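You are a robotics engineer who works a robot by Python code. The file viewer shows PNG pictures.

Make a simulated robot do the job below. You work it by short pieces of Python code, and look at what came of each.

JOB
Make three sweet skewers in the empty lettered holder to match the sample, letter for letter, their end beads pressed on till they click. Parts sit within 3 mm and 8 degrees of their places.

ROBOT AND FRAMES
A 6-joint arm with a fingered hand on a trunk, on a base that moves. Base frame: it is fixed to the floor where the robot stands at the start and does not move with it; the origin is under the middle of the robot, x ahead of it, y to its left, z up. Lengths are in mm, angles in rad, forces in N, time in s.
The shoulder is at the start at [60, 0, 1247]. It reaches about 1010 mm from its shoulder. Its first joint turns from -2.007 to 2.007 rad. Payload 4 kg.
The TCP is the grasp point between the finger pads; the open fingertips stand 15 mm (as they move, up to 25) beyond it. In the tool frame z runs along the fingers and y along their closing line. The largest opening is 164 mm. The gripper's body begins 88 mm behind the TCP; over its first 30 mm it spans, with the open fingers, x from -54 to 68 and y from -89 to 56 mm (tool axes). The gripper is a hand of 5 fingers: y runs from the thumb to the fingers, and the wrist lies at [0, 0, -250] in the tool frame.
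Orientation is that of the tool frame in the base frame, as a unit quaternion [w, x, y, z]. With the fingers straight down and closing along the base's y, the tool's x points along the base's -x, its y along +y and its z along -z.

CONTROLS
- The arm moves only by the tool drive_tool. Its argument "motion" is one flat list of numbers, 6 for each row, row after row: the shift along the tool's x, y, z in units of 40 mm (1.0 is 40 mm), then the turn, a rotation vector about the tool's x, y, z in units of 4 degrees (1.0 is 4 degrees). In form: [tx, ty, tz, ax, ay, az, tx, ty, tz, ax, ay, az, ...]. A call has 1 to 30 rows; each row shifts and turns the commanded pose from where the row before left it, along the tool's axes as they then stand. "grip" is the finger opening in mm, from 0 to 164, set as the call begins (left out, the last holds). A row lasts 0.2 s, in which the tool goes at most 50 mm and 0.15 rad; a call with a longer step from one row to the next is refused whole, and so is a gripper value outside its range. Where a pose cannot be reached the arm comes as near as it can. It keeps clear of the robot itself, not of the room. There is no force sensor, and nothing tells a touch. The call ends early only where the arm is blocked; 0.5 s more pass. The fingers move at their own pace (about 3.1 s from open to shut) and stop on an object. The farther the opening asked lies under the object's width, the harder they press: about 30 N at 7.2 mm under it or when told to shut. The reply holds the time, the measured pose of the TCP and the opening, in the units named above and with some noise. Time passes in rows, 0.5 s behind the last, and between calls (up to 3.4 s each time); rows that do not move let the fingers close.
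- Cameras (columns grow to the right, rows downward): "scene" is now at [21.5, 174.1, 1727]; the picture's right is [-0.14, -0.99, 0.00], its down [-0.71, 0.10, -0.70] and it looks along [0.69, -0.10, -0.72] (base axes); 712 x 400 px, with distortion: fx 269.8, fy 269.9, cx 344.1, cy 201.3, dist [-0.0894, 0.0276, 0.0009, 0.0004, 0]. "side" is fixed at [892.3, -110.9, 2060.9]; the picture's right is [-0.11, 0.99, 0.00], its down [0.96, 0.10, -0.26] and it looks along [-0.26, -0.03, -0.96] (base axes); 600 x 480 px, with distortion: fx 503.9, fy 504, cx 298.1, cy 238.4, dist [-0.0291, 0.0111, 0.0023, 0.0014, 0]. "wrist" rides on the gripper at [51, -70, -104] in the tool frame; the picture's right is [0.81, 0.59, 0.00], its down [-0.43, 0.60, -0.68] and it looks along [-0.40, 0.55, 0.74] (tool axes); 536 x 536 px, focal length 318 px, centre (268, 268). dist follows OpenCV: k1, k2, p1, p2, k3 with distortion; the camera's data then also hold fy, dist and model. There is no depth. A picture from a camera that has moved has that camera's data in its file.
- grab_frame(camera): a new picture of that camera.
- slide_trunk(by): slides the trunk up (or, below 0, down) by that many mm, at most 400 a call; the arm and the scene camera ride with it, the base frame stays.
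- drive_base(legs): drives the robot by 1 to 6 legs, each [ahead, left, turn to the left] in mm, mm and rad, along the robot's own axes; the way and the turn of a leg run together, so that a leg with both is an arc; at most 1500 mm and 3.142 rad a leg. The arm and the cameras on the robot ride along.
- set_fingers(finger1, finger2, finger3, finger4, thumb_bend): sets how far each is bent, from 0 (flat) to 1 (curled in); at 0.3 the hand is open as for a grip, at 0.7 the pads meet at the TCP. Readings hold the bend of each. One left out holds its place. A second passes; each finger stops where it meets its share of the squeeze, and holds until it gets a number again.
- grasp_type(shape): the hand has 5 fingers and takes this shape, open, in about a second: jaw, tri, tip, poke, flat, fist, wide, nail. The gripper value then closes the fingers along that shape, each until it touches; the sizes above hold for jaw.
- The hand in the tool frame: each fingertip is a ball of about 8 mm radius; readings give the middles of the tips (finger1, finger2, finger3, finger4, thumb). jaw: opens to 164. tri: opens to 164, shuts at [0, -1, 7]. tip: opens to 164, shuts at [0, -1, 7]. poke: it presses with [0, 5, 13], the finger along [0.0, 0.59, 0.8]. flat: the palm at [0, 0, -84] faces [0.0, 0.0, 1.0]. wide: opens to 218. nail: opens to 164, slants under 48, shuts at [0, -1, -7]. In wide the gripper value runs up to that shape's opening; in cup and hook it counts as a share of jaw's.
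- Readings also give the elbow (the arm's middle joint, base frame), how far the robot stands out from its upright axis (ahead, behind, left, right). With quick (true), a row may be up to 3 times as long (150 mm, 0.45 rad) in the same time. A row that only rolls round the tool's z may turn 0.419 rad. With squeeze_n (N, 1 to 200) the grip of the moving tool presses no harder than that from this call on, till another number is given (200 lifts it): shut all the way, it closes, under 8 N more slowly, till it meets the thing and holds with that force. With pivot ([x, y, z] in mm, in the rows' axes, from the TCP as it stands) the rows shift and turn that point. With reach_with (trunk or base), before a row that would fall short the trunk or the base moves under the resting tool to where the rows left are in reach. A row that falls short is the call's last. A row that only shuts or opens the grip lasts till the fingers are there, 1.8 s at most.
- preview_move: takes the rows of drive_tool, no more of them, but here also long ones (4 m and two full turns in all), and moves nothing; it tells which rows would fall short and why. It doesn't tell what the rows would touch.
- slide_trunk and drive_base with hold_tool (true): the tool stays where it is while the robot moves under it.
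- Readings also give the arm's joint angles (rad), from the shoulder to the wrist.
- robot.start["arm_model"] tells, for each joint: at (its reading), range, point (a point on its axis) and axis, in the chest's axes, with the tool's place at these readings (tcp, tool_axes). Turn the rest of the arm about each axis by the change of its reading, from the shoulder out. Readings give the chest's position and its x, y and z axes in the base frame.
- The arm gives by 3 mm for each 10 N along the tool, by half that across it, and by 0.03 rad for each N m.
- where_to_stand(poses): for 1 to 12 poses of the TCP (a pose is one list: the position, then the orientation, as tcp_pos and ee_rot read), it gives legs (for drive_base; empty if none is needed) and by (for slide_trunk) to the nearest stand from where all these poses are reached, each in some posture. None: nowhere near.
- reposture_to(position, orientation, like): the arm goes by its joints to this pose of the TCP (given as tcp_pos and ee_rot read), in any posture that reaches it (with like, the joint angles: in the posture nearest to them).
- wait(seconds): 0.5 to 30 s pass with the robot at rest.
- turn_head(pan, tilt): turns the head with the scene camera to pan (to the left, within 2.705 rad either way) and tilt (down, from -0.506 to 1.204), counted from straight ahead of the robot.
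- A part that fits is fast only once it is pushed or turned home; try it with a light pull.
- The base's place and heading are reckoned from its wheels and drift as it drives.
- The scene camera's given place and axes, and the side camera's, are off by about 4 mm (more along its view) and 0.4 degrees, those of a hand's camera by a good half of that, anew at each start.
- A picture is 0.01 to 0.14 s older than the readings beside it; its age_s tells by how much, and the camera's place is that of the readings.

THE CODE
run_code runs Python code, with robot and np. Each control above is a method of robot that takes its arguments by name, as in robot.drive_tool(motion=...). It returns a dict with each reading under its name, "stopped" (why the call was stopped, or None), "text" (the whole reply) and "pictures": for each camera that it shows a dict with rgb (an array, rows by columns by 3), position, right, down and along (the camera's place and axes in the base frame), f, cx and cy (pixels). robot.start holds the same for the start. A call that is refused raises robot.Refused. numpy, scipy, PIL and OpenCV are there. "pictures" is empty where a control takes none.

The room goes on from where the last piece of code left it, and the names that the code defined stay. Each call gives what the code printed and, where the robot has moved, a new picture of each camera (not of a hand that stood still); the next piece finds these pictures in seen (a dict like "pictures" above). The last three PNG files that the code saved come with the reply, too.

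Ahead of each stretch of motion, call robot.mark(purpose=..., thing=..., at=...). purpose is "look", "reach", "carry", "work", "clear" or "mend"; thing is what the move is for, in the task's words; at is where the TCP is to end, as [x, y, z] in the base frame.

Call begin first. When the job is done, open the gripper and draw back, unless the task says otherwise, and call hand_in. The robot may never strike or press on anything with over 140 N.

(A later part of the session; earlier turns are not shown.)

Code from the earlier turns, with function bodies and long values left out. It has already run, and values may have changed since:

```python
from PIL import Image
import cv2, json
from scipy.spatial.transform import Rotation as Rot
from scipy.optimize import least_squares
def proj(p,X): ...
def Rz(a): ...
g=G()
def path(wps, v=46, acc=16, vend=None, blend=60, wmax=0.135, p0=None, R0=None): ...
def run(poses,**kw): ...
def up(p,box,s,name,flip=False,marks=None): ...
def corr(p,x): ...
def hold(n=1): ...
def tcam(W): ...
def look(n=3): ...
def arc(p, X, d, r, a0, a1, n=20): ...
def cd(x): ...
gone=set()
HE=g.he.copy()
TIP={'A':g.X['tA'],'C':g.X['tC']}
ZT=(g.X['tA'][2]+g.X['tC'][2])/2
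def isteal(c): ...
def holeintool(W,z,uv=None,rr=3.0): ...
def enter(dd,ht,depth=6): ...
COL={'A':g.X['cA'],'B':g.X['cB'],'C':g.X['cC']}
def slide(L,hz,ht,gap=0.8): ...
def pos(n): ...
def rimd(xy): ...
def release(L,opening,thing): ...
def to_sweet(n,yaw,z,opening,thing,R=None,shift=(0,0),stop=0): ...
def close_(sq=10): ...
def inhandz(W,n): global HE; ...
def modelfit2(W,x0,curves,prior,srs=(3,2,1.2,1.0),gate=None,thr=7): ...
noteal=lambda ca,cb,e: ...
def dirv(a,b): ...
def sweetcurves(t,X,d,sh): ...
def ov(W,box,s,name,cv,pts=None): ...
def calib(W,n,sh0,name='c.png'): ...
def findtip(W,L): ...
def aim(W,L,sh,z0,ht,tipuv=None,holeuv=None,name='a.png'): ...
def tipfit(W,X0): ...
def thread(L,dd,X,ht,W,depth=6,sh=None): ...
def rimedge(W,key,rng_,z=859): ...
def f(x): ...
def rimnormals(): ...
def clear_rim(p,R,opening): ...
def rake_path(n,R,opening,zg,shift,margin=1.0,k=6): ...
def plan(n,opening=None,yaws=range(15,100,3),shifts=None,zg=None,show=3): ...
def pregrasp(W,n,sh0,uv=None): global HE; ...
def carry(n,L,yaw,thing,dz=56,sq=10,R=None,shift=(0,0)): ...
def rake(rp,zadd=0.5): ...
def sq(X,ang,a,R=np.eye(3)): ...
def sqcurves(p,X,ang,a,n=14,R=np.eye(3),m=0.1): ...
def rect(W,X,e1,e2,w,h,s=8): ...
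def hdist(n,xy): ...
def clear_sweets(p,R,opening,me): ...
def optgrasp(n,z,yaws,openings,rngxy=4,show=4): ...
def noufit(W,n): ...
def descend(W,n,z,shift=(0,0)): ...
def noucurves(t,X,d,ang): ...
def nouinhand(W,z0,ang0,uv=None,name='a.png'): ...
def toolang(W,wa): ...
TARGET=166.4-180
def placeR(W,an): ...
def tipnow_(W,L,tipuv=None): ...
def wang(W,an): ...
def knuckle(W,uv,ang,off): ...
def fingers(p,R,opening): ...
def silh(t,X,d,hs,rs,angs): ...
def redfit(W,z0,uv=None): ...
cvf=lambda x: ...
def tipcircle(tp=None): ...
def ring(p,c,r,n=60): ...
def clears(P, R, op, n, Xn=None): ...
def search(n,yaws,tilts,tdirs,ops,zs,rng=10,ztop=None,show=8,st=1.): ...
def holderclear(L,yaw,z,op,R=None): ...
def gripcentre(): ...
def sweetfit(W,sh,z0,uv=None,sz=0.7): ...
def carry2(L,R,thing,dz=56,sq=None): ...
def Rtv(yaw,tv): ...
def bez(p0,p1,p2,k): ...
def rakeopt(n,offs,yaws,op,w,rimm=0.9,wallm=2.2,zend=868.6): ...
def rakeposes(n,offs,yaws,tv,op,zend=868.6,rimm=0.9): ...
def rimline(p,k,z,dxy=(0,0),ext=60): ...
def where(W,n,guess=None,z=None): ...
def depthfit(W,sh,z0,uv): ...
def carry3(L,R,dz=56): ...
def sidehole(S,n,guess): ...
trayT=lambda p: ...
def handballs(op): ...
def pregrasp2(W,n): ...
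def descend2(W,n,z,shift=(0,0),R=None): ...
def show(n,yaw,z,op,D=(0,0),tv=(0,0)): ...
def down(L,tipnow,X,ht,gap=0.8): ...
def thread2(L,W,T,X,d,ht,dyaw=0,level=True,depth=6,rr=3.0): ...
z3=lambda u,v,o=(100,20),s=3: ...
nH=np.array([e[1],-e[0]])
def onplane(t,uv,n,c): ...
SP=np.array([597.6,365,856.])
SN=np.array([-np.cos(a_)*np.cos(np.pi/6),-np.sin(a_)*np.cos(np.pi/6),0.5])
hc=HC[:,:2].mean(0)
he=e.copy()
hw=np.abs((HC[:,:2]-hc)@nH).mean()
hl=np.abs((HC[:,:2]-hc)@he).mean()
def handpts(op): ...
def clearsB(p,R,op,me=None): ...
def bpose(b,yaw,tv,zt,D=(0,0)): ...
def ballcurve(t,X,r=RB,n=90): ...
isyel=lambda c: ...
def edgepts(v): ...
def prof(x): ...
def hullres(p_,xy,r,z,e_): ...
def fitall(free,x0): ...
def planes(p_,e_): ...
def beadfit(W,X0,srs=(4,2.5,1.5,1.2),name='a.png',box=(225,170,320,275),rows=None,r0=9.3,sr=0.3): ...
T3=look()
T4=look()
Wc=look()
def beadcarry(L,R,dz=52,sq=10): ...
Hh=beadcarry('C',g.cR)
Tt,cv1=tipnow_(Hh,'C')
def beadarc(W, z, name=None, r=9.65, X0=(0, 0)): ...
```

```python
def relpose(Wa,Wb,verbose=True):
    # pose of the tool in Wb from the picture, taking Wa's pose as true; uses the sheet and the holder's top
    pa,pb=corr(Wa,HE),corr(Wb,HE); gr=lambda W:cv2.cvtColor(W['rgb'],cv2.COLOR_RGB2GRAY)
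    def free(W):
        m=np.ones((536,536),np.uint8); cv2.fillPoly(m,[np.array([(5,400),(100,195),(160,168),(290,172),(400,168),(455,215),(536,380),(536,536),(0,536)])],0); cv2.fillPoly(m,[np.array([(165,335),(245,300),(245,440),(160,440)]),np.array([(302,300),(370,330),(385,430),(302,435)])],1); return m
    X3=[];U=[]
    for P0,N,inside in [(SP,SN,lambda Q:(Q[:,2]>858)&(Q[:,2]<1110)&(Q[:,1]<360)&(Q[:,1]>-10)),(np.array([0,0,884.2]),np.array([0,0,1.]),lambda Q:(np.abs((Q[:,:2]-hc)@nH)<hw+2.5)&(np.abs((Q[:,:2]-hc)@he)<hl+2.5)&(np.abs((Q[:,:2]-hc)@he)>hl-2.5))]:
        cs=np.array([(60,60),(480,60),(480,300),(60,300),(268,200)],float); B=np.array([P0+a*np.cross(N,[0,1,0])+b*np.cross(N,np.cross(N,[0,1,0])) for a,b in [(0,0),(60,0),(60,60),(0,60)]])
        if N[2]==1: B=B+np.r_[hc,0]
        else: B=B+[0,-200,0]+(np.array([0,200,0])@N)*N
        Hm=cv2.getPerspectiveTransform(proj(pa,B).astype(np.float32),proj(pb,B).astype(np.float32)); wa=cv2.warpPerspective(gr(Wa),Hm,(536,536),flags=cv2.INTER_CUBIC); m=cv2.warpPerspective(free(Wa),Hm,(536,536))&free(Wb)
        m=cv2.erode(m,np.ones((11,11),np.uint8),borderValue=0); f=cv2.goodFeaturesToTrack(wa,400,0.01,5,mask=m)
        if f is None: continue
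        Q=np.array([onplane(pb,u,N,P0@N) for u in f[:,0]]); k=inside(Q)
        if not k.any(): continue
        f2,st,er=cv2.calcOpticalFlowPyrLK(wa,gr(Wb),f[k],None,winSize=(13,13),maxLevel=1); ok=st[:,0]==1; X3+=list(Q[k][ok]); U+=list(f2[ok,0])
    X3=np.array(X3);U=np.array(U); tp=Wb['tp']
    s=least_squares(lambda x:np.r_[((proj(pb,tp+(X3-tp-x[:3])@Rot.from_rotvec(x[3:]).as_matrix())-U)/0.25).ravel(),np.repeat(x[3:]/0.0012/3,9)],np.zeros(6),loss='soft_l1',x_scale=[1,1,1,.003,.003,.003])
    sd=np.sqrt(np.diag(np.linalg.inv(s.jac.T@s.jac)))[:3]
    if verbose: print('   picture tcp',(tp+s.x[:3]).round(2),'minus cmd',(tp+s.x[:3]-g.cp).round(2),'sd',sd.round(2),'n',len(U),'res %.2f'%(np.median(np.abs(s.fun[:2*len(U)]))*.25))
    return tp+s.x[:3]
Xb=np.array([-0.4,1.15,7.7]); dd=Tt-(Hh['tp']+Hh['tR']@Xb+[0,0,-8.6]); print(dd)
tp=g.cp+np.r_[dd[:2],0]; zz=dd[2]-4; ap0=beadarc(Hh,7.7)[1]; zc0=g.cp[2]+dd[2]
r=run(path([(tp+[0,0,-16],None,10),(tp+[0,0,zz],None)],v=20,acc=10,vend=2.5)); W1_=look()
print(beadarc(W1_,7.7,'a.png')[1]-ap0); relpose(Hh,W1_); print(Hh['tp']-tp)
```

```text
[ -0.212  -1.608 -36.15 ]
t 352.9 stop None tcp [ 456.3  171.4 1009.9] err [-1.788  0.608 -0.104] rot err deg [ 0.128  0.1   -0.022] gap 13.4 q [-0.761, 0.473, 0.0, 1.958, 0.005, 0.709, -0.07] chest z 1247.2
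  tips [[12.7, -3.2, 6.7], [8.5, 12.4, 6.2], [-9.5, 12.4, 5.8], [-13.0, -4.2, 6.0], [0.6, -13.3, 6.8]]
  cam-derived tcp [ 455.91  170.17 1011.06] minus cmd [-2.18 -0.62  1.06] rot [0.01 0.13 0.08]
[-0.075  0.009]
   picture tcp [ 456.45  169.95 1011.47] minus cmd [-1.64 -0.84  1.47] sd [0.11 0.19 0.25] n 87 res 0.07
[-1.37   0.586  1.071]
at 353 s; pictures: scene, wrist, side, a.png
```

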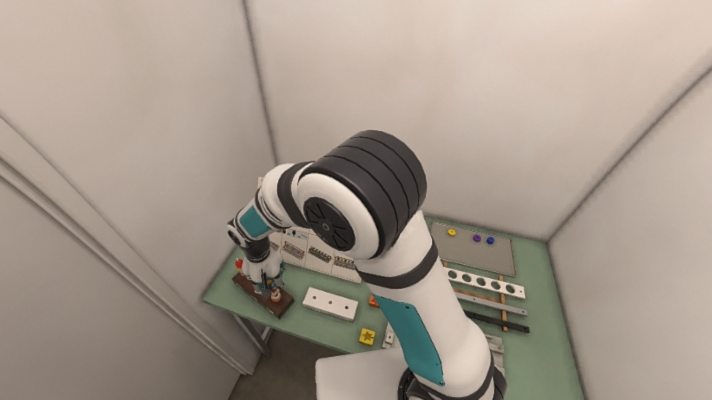

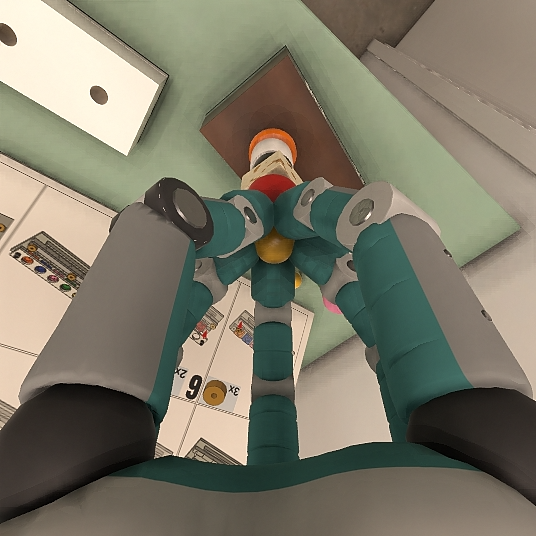

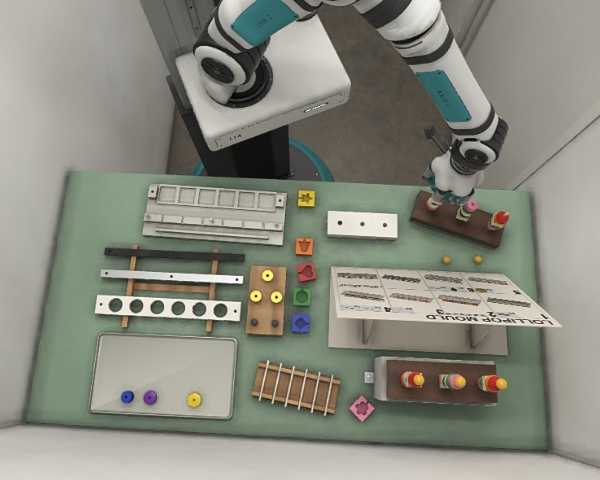

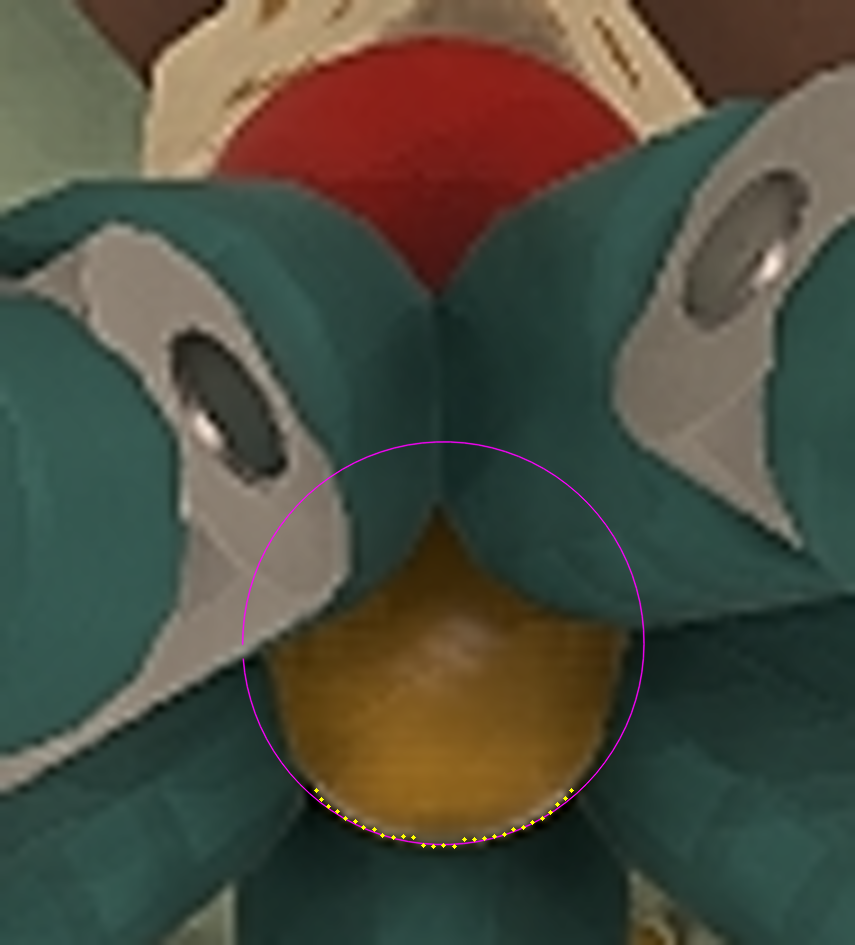

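```python
def pstate(W,Href,Tt,Xb,ap0,name='a.png'):
    ap=beadarc(W,Xb[2],name)[1]-ap0; p=relpose(Href,W,False); e0=Href['tp'][2]-Href['cz']
    up_=ap[1]/1.4; zb=p[2]-Xb[2]+up_
    print('   hand held up by %.1f mm (~%.0f N); bead moved in hand px %s (~%.1f mm up); bead centre %.1f mm over the tip'%(p[2]-g.cp[2]-e0,(p[2]-g.cp[2]-e0)/0.3,ap.round(1),up_,zb-Tt[2]),'xy err',(p-g.cp)[:2].round(1)); return p
Hh['cz']=ZT+52
robot.mark(purpose='work',thing='press end bead on stick C',at=[float(g.cp[0]),float(g.cp[1]),1003.5])
r=run(hold(1)+path([(g.cp+[0,0,-7.5],None)],v=2.5,acc=3,vend=3),grip=0,squeeze_n=22); W2_=look(); pstate(W2_,Hh,Tt,Xb,ap0)
```

```text
t 354.4 stop None tcp [ 457.5  169.7 1003.7] err [-0.588 -1.092  1.196] rot err deg [ 0.242  0.086 -0.022] gap 14.3 q [-0.761, 0.485, 0.0, 1.962, 0.005, 0.691, -0.07] chest z 1247.2
  tips [[11.8, -3.5, 4.5], [8.4, 12.5, 5.6], [-9.3, 11.5, 4.8], [-12.6, -4.2, 6.1], [0.8, -12.1, 4.9]]
  cam-derived tcp [ 456.04  170.49 1005.66] minus cmd [-2.04 -0.3   3.16] rot [0.15 0.07 0.05]
   hand held up by 1.0 mm (~3 N); bead moved in hand px [-0.5  2.5] (~1.8 mm up); bead centre -0.1 mm over the tip xy err [-1.6 -1.6]
at 354 s; pictures: scene, wrist, side, a.png
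```

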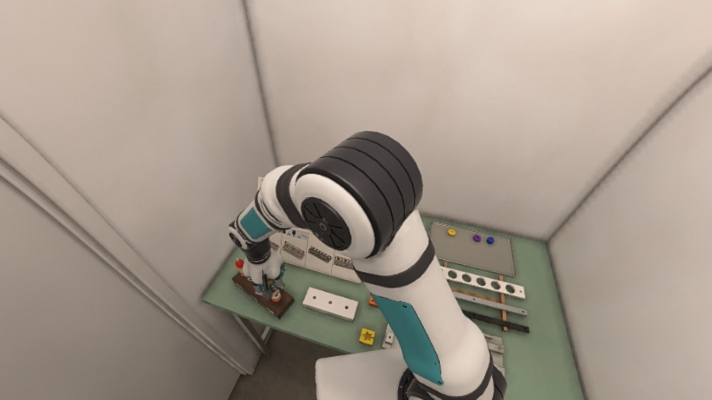

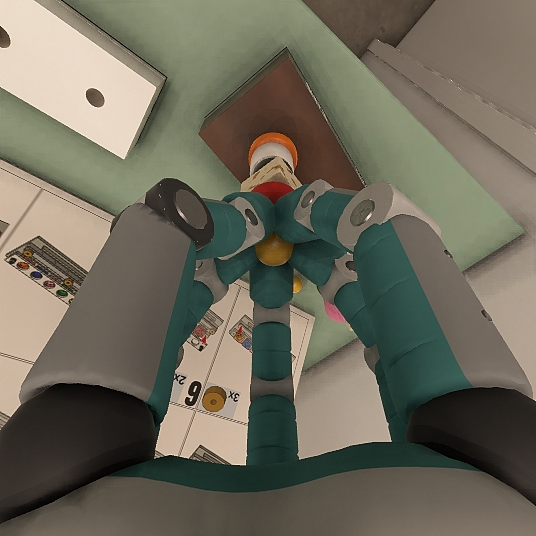

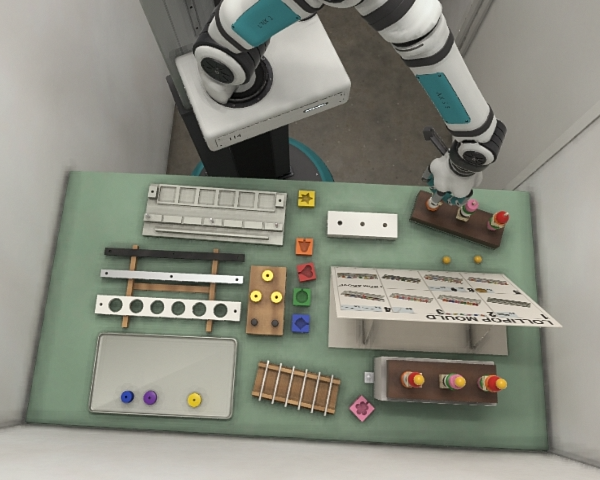

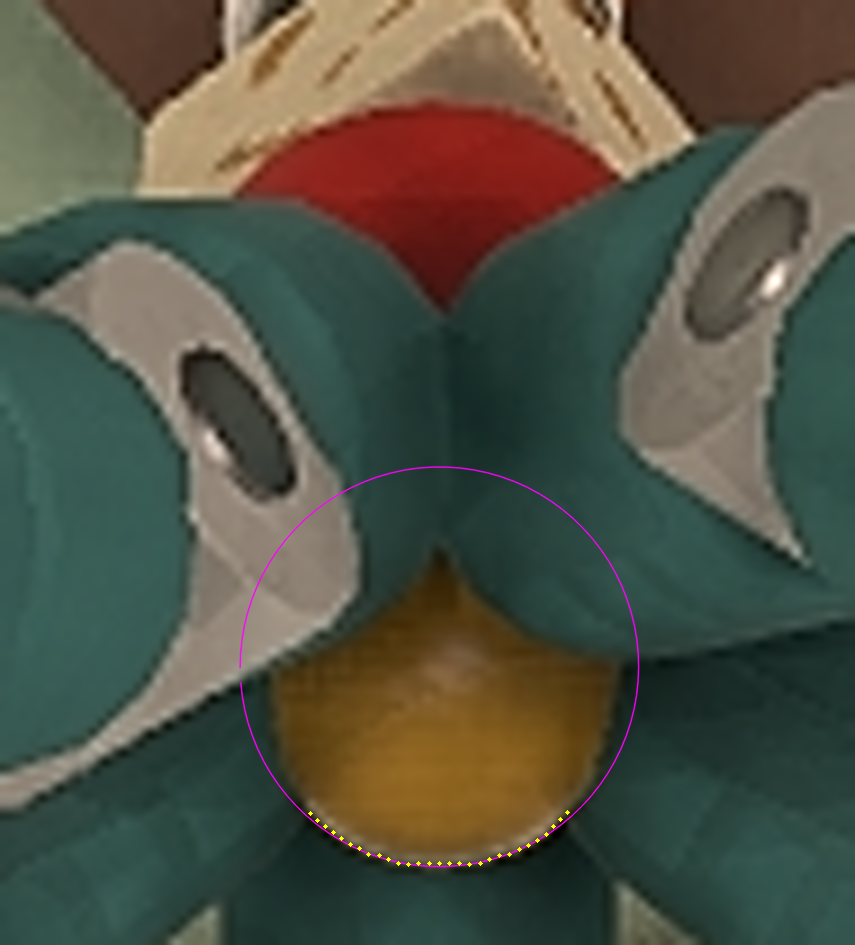

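```python
r=run(path([(g.cp+[0,0,-5],None)],v=2.0,acc=3,vend=3)); W3_=look(); pstate(W3_,Hh,Tt,Xb,ap0)
```

```text
t 355.7 stop None tcp [ 455.9  171.1 1003.9] err [-2.188  0.308  6.396] rot err deg [ 0.241  0.086 -0.009] gap 14.3 q [-0.763, 0.49, 0.0, 1.957, 0.003, 0.688, -0.066] chest z 1246.6
  tips [[11.8, -3.5, 4.5], [8.9, 12.1, 6.3], [-9.3, 11.5, 4.8], [-12.5, -4.0, 5.3], [0.8, -12.1, 4.9]]
  cam-derived tcp [ 456.59  171.06 1004.11] minus cmd [-1.5   0.26  6.61] rot [ 0.24 -0.06  0.04]
   hand held up by 5.3 mm (~18 N); bead moved in hand px [0.  4.3] (~3.1 mm up); bead centre 0.4 mm over the tip xy err [-2.   0.6]
at 356 s; pictures: scene, wrist, side, a.png
```

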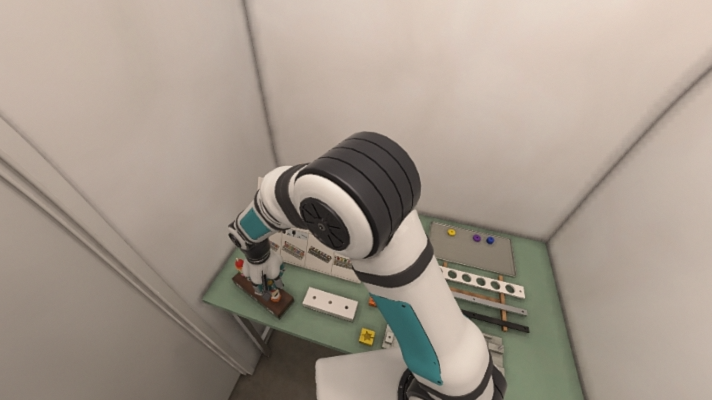

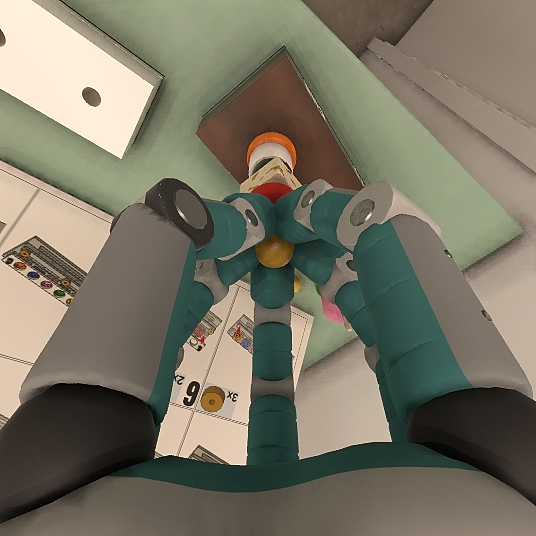

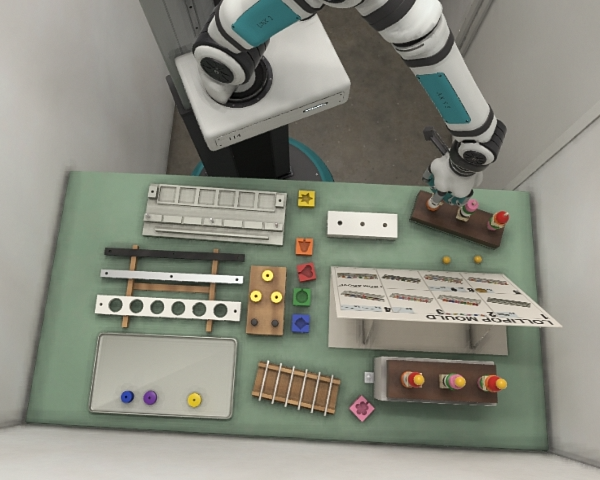

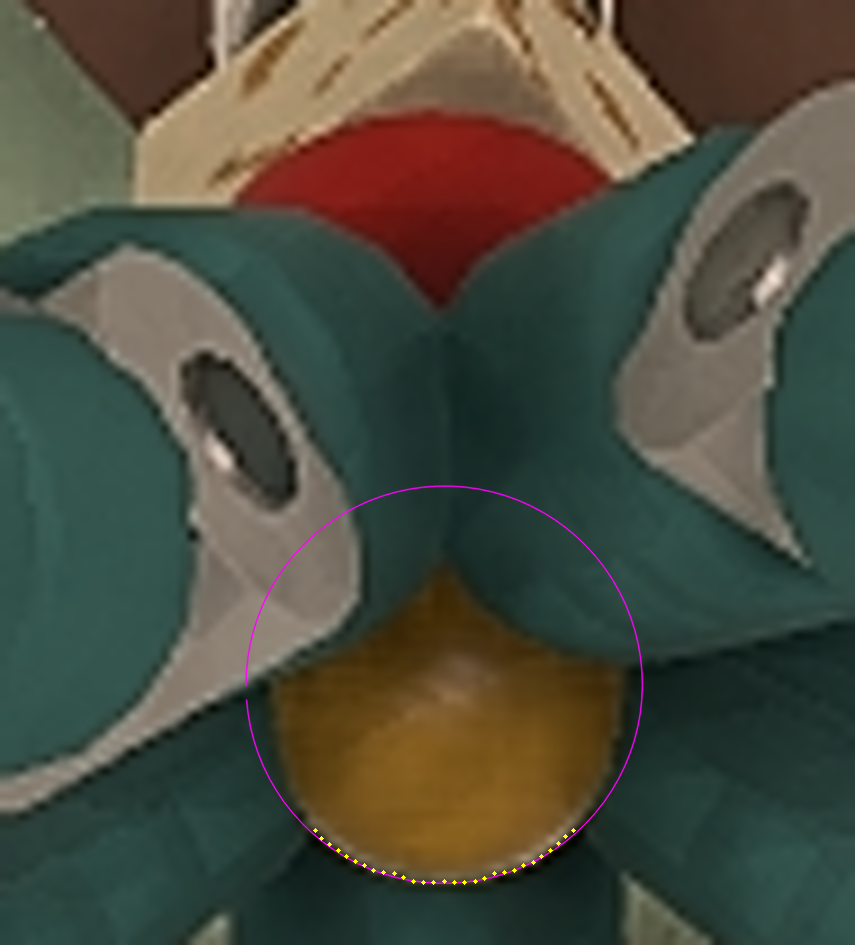

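```python
r=run(hold(1)+path([(g.cp+[0,0,-4.2],None)],v=1.6,acc=3,vend=3),grip=0,squeeze_n=30); W4_=look(); pstate(W4_,Hh,Tt,Xb,ap0)
```

```text
t 357.1 stop None tcp [ 457.3  172.1 1001.2] err [-0.788  1.308  7.896] rot err deg [ 0.469  0.058 -0.009] gap 14.4 q [-0.763, 0.494, 0.0, 1.955, 0.005, 0.684, -0.07] chest z 1246.6
  tips [[12.5, -4.3, 5.5], [9.2, 10.8, 6.2], [-8.0, 12.4, 4.9], [-11.6, -4.5, 4.8], [-0.5, -11.4, 4.6]]
  cam-derived tcp [ 456.53  171.22 1003.84] minus cmd [-1.56  0.43 10.54] rot [ 0.42 -0.11 -0.01]
   hand held up by 8.3 mm (~28 N); bead moved in hand px [0.9 5.8] (~4.1 mm up); bead centre 0.4 mm over the tip xy err [-1.5  0.8]
at 357 s; pictures: scene, wrist, side, a.png
```

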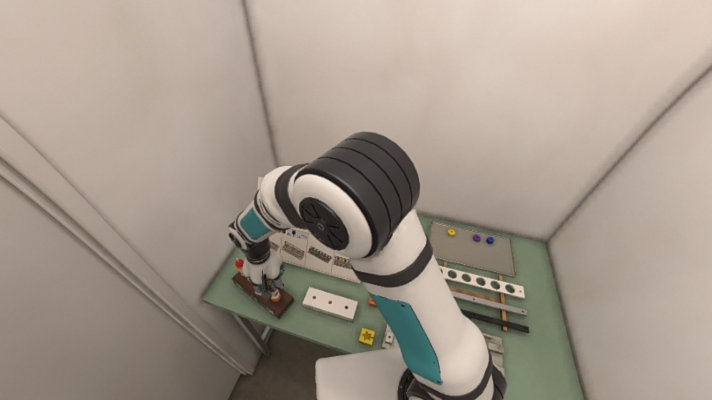

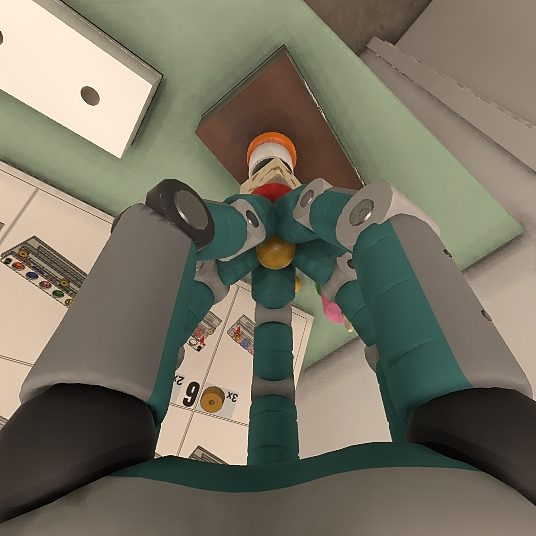

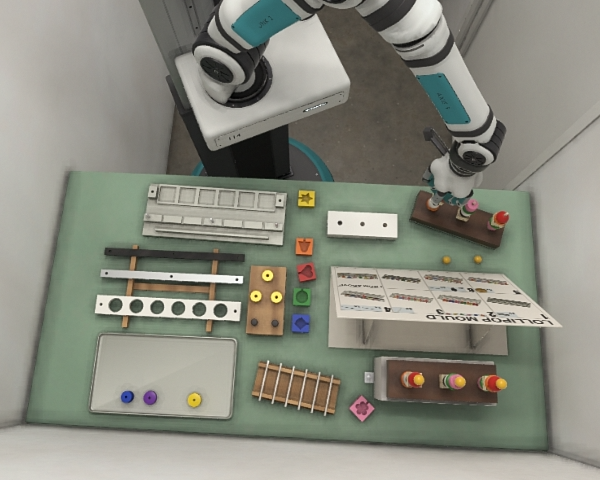

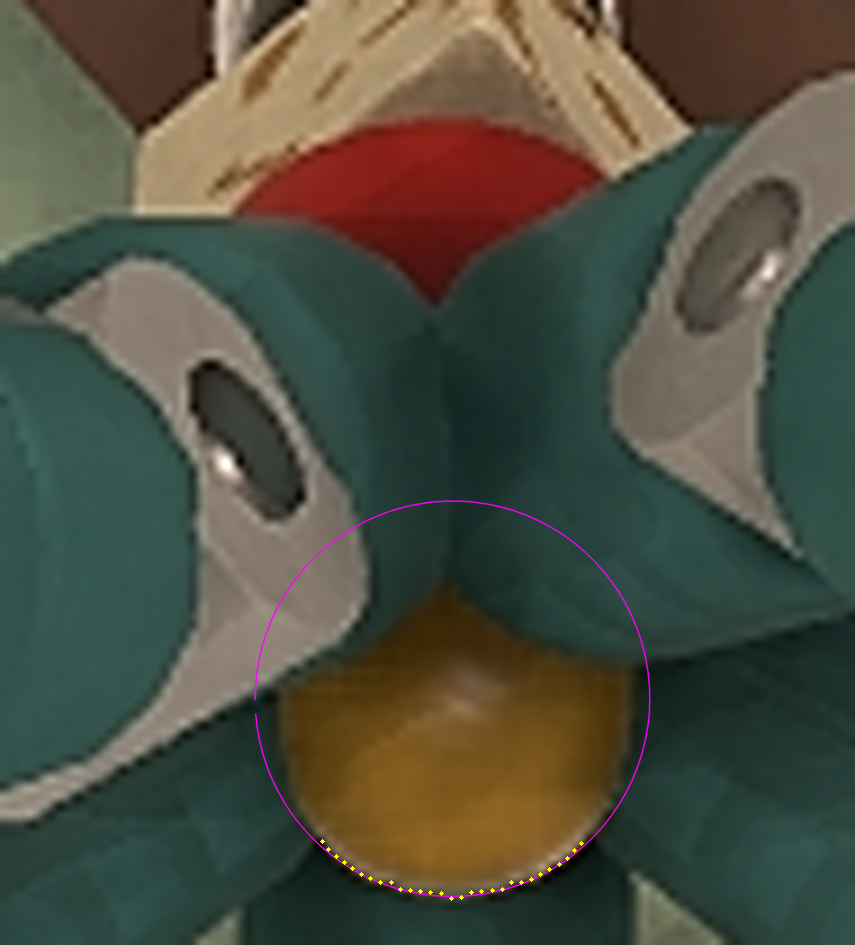

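```python
robot.mark(purpose='work',thing='light pull on the end bead of C',at=[float(g.cp[0]),float(g.cp[1]),1008.5])
r=run(path([(np.r_[g.cp[:2],1007.5],None)],v=5,acc=4,vend=3)); W5_=look(); p5=pstate(W5_,Hh,Tt,Xb,ap0)
def stackrise(Wa,pa_,Wb,pb_,L,zs=(914,)):
    # how far the lowest sweet's near edge has moved, as a rise in mm
    out=[]
    for W,p_ in ((Wa,pa_),(Wb,pb_)):
        c=dict(corr(W,HE)); c['position']=c['position']+p_-W['tp']; out.append(c)
    return out
a=cv2.resize(np.ascontiguousarray(W4_['rgb'][115:215,235:315]),None,fx=7,fy=7,interpolation=cv2.INTER_CUBIC); b=cv2.resize(np.ascontiguousarray(W5_['rgb'][115:215,235:315]),None,fx=7,fy=7,interpolation=cv2.INTER_CUBIC); c=cv2.resize(np.ascontiguousarray(W1_['rgb'][115:215,235:315]),None,fx=7,fy=7,interpolation=cv2.INTER_CUBIC)
Image.fromarray(np.hstack([a,b,c])).save('b.png')
def edgerow(W,r0,r1,cols=(266,279)):
    im=W['rgb'][r0:r1,cols[0]:cols[1]].astype(float).mean(1); gr=np.linalg.norm(im[2:]-im[:-2],axis=1); k=gr.argmax(); d=(gr[k-1]-gr[k+1])/(2*(gr[k-1]-2*gr[k]+gr[k+1])); return r0+1+k+d
for W_ in (W1_,W2_,W3_,W4_,W5_):
    p_=relpose(Hh,W_,False); c=dict(corr(W_,HE)); c['position']=c['position']+p_-W_['tp']; row=edgerow(W_,122,137)
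    pr=lambda dz:arc(c,np.r_[COL['C'][:2],906+dz],np.array([0,0,-1.]),15,-30,30,31)[:,1].min()
    print(p_.round(1),'edge row %.2f'%row,'rise %.1f'%((row-pr(0))/(pr(1)-pr(0))))
```

```text
t 358.5 stop None tcp [ 457.6  170.6 1008.4] err [-0.488 -0.192  0.9  ] rot err deg [ 0.014  0.114 -0.009] gap 14.2 q [-0.761, 0.476, 0.0, 1.96, 0.005, 0.702, -0.07] chest z 1247.2
  tips [[11.2, -2.9, 4.2], [8.2, 11.4, 5.2], [-10.0, 12.1, 5.1], [-9.7, -6.3, 5.0], [-0.5, -11.4, 4.6]]
  cam-derived tcp [ 455.46  169.67 1008.19] minus cmd [-2.63 -1.12  0.69] rot [0.09 0.18 0.03]
   hand held up by 0.4 mm (~1 N); bead moved in hand px [0.1 6.1] (~4.4 mm up); bead centre 6.8 mm over the tip xy err [-1.8 -1.3]
[ 456.4  170.  1011.5] edge row 128.30 rise -2.4
[ 456.4  169.2 1004.6] edge row 132.30 rise -3.1
[ 456.   171.4 1003.8] edge row 132.05 rise -0.9
[ 456.6  171.6 1002.7] edge row 131.86 rise -0.0
Traceback (most recent call last):
  File "code166", line 14, in <module>
    p_=relpose(Hh,W_,False); c=dict(corr(W_,HE)); c['position']=c['position']+p_-W_['tp']; row=edgerow(W_,122,137)
                                                                                               ~~~~~~~^^^^^^^^^^^^
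  File "code166", line 12, in edgerow
    im=W['rgb'][r0:r1,cols[0]:cols[1]].astype(float).mean(1); gr=np.linalg.norm(im[2:]-im[:-2],axis=1); k=gr.argmax(); d=(gr[k-1]-gr[k+1])/(2*(gr[k-1]-2*gr[k]+gr[k+1])); return r0+1+k+d
                                                                                                                                  ~~^^^^^
IndexError: index 13 is out of bounds for axis 0 with size 13
at 359 s; pictures: scene, wrist, side, a.png, b.png
```

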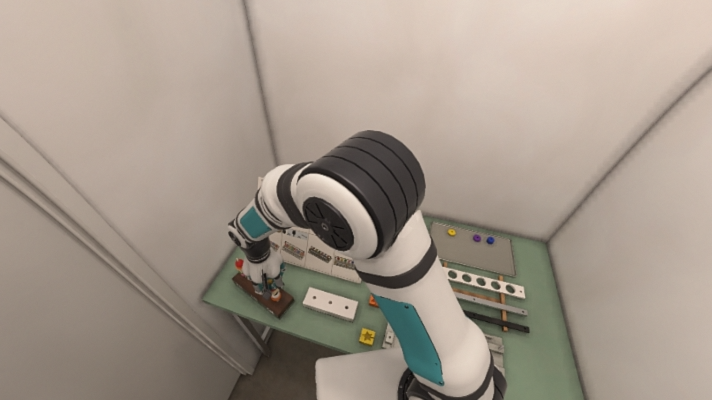

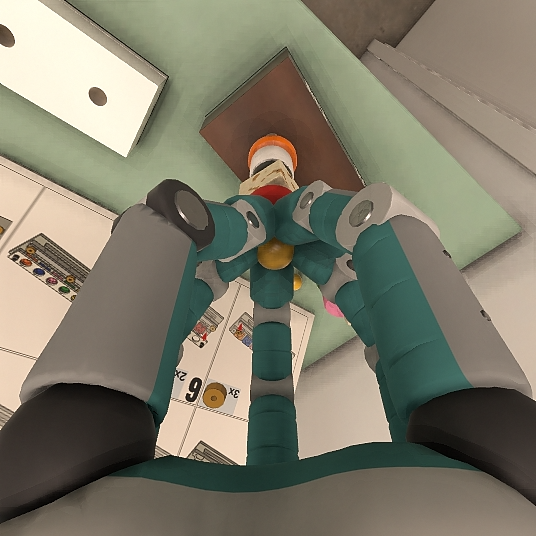

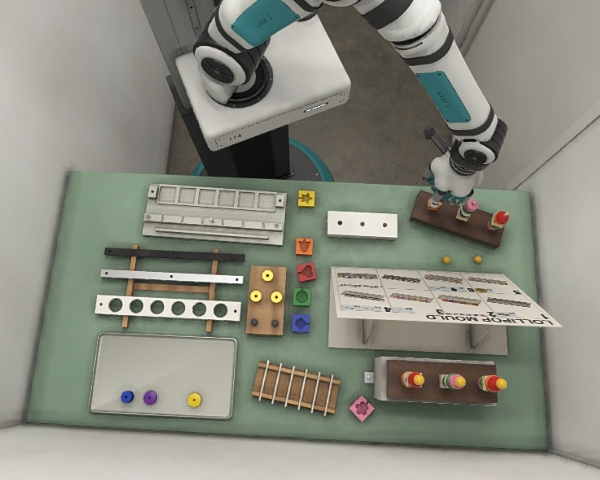

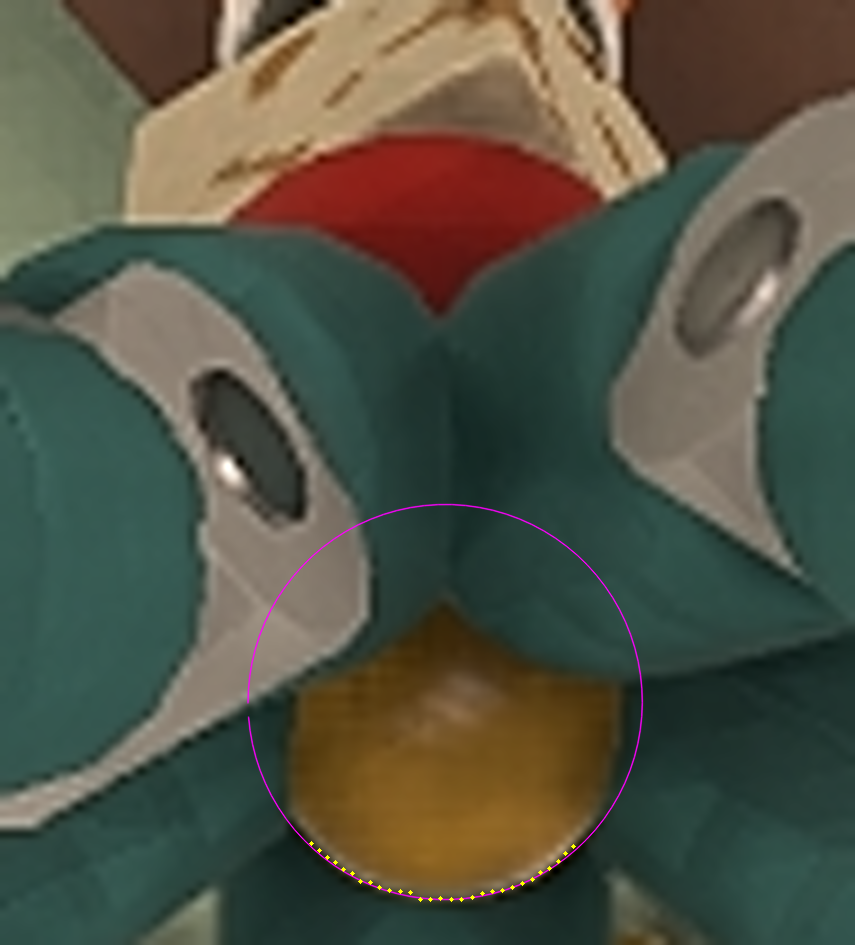

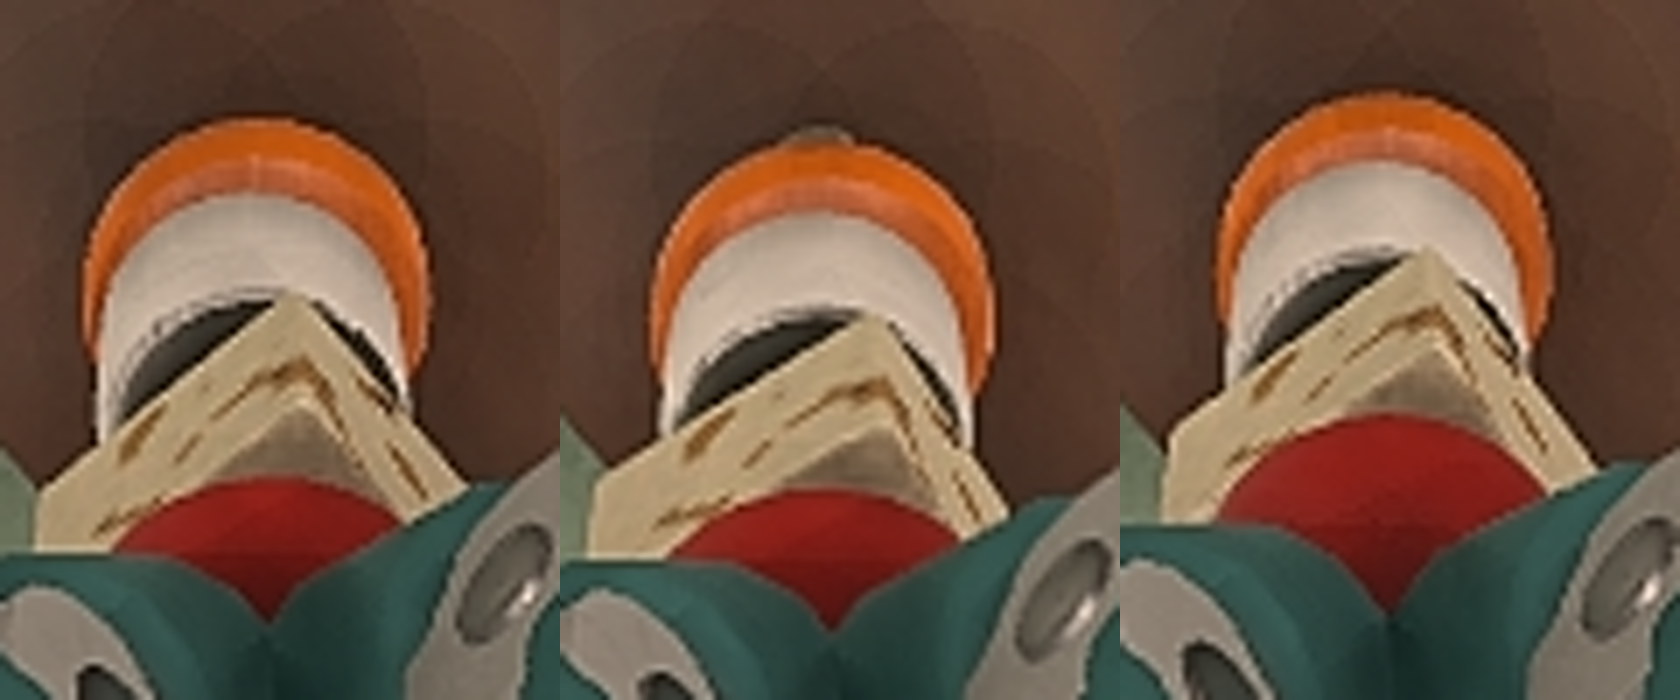

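```python
def camat(W,p_):
    c=dict(corr(W,HE)); c['position']=c['position']+p_-W['tp']; return c
def nouedges(c,X,ang,hw_=12.8,h=17.8,tops=True,n=16):
    # X: centre of the underside; edges of the faces that look at the camera
    out=[]
    for k in range(4):
        a=np.radians(ang+90*k); nrm=np.array([np.cos(a),np.sin(a),0]); tg=np.array([-nrm[1],nrm[0],0])
        if np.cos(np.radians(TARGET+90*k))*(c['position']-X)[0]+np.sin(np.radians(TARGET+90*k))*(c['position']-X)[1]>hw_+3:
            for dz in ((0.4,h-0.4) if tops else (0.4,)): out.append(proj(c,X+nrm*hw_+np.outer(np.linspace(-11,11,n),tg)+[0,0,dz]))
    return out
def nouangle(W,c,L,zb,ang0=None,name='a.png',box=None,tops=True,gate=None):
    X0=np.r_[(COL[L][:2]+TIP[L][:2])/2,zb]; ang0=TARGET if ang0 is None else ang0; cv=lambda x:nouedges(c,X0+[x[0],x[1],0],x[2],tops=tops)
    x,res,pts=modelfit2(W,[0,0,ang0],cv,lambda x:np.r_[x[:2]/3],srs=(4,3,2,1.3),gate=gate or (lambda ca,cb,e:~(isteal(ca)|isteal(cb)|(ca[:,0]>2*ca[:,1])|(cb[:,0]>2*cb[:,1]))),thr=12)
    u=proj(c,X0+[0,0,9]).astype(int); box=box or (max(u[0]-50,0),max(u[1]-55,0),min(u[0]+50,536),u[1]+45); ov(W,box,8,name,cv(x),pts); print('   nougat',L,'offset',x[:2].round(1),'angle %.1f (off by %.1f) res %.2f n %d'%(x[2],x[2]-TARGET,res,len(pts))); return x[2]
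p1=relpose(Hh,W1_,False); p4=relpose(Hh,W4_,False)
nouangle(W1_,camat(W1_,p1),'C',947.1,name='a.png'); nouangle(W4_,camat(W4_,p4),'C',947.1,name='b.png'); a5=nouangle(W5_,camat(W5_,p5),'C',947.1+6.3,name='c.png')
```

```text
nougat C offset [-1.2 -0.7] angle -13.3 (off by 0.3) res 0.12 n 35
   nougat C offset [-1.2  1. ] angle -10.7 (off by 2.9) res 0.37 n 35
   nougat C offset [-0.  -1.2] angle -17.6 (off by -4.0) res 0.16 n 31
at 359 s; pictures: a.png, b.png, c.png
```

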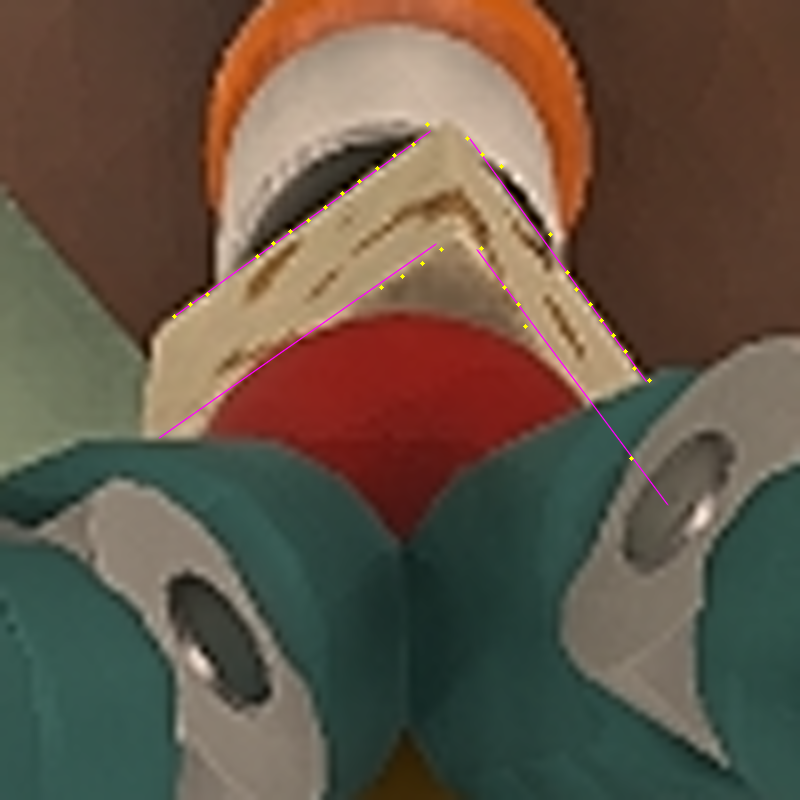

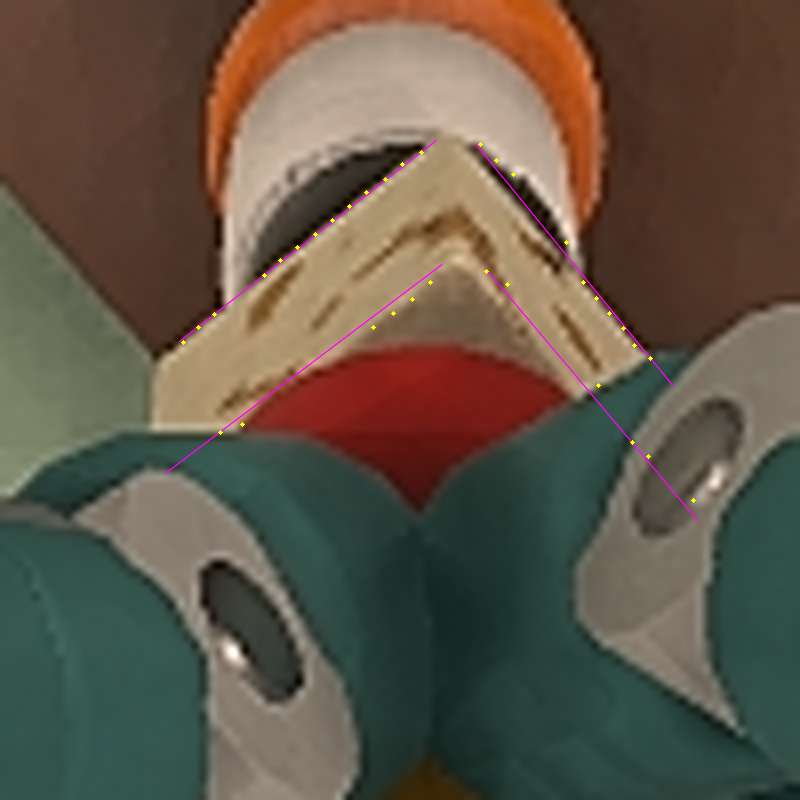

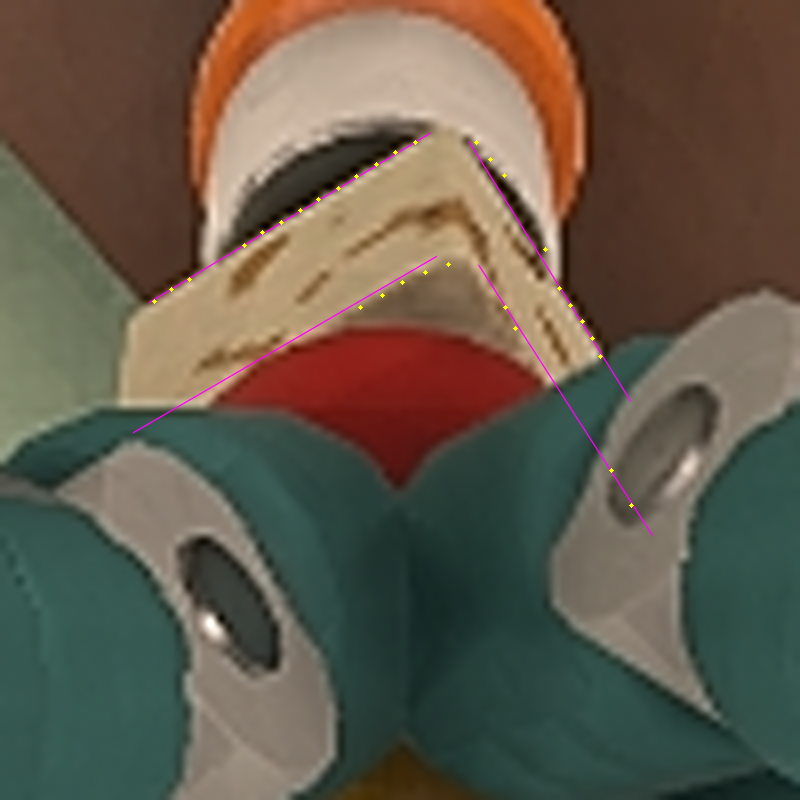

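```python
robot.mark(purpose='work',thing='seat skewer C again',at=[float(g.cp[0]),float(g.cp[1]),1002.])
r=run(path([(np.r_[g.cp[:2],1000.8],Rz(np.radians(2.0))@g.cR)],v=2.5,acc=3,vend=2),grip=0,squeeze_n=8); W6_=look(); p6=pstate(W6_,Hh,Tt,Xb,ap0,name='b.png')
a6=nouangle(W6_,camat(W6_,p6),'C',947.1,name='a.png')
```

```text
t 360.3 stop None tcp [ 458.   170.9 1003.9] err [-0.088  0.108  3.1  ] rot err deg [ 0.09  -0.24  -0.402] gap 13.6 q [-0.764, 0.489, 0.0, 1.958, -0.005, 0.691, -0.086] chest z 1247.3
  tips [[12.3, -3.1, 5.0], [9.1, 13.1, 7.1], [-9.3, 13.7, 5.8], [-11.8, -4.0, 6.3], [-0.7, -12.5, 5.3]]
  cam-derived tcp [ 456.4   171.35 1003.7 ] minus cmd [-1.69  0.56  2.9 ] rot [ 0.03 -0.33 -0.48]
   hand held up by 2.2 mm (~7 N); bead moved in hand px [0.4 5.5] (~3.9 mm up); bead centre 1.6 mm over the tip xy err [-1.3 -0.3]
   nougat C offset [ 0.7 -0.1] angle -16.1 (off by -2.5) res 0.13 n 32
at 360 s; pictures: scene, wrist, side, b.png, a.png
```

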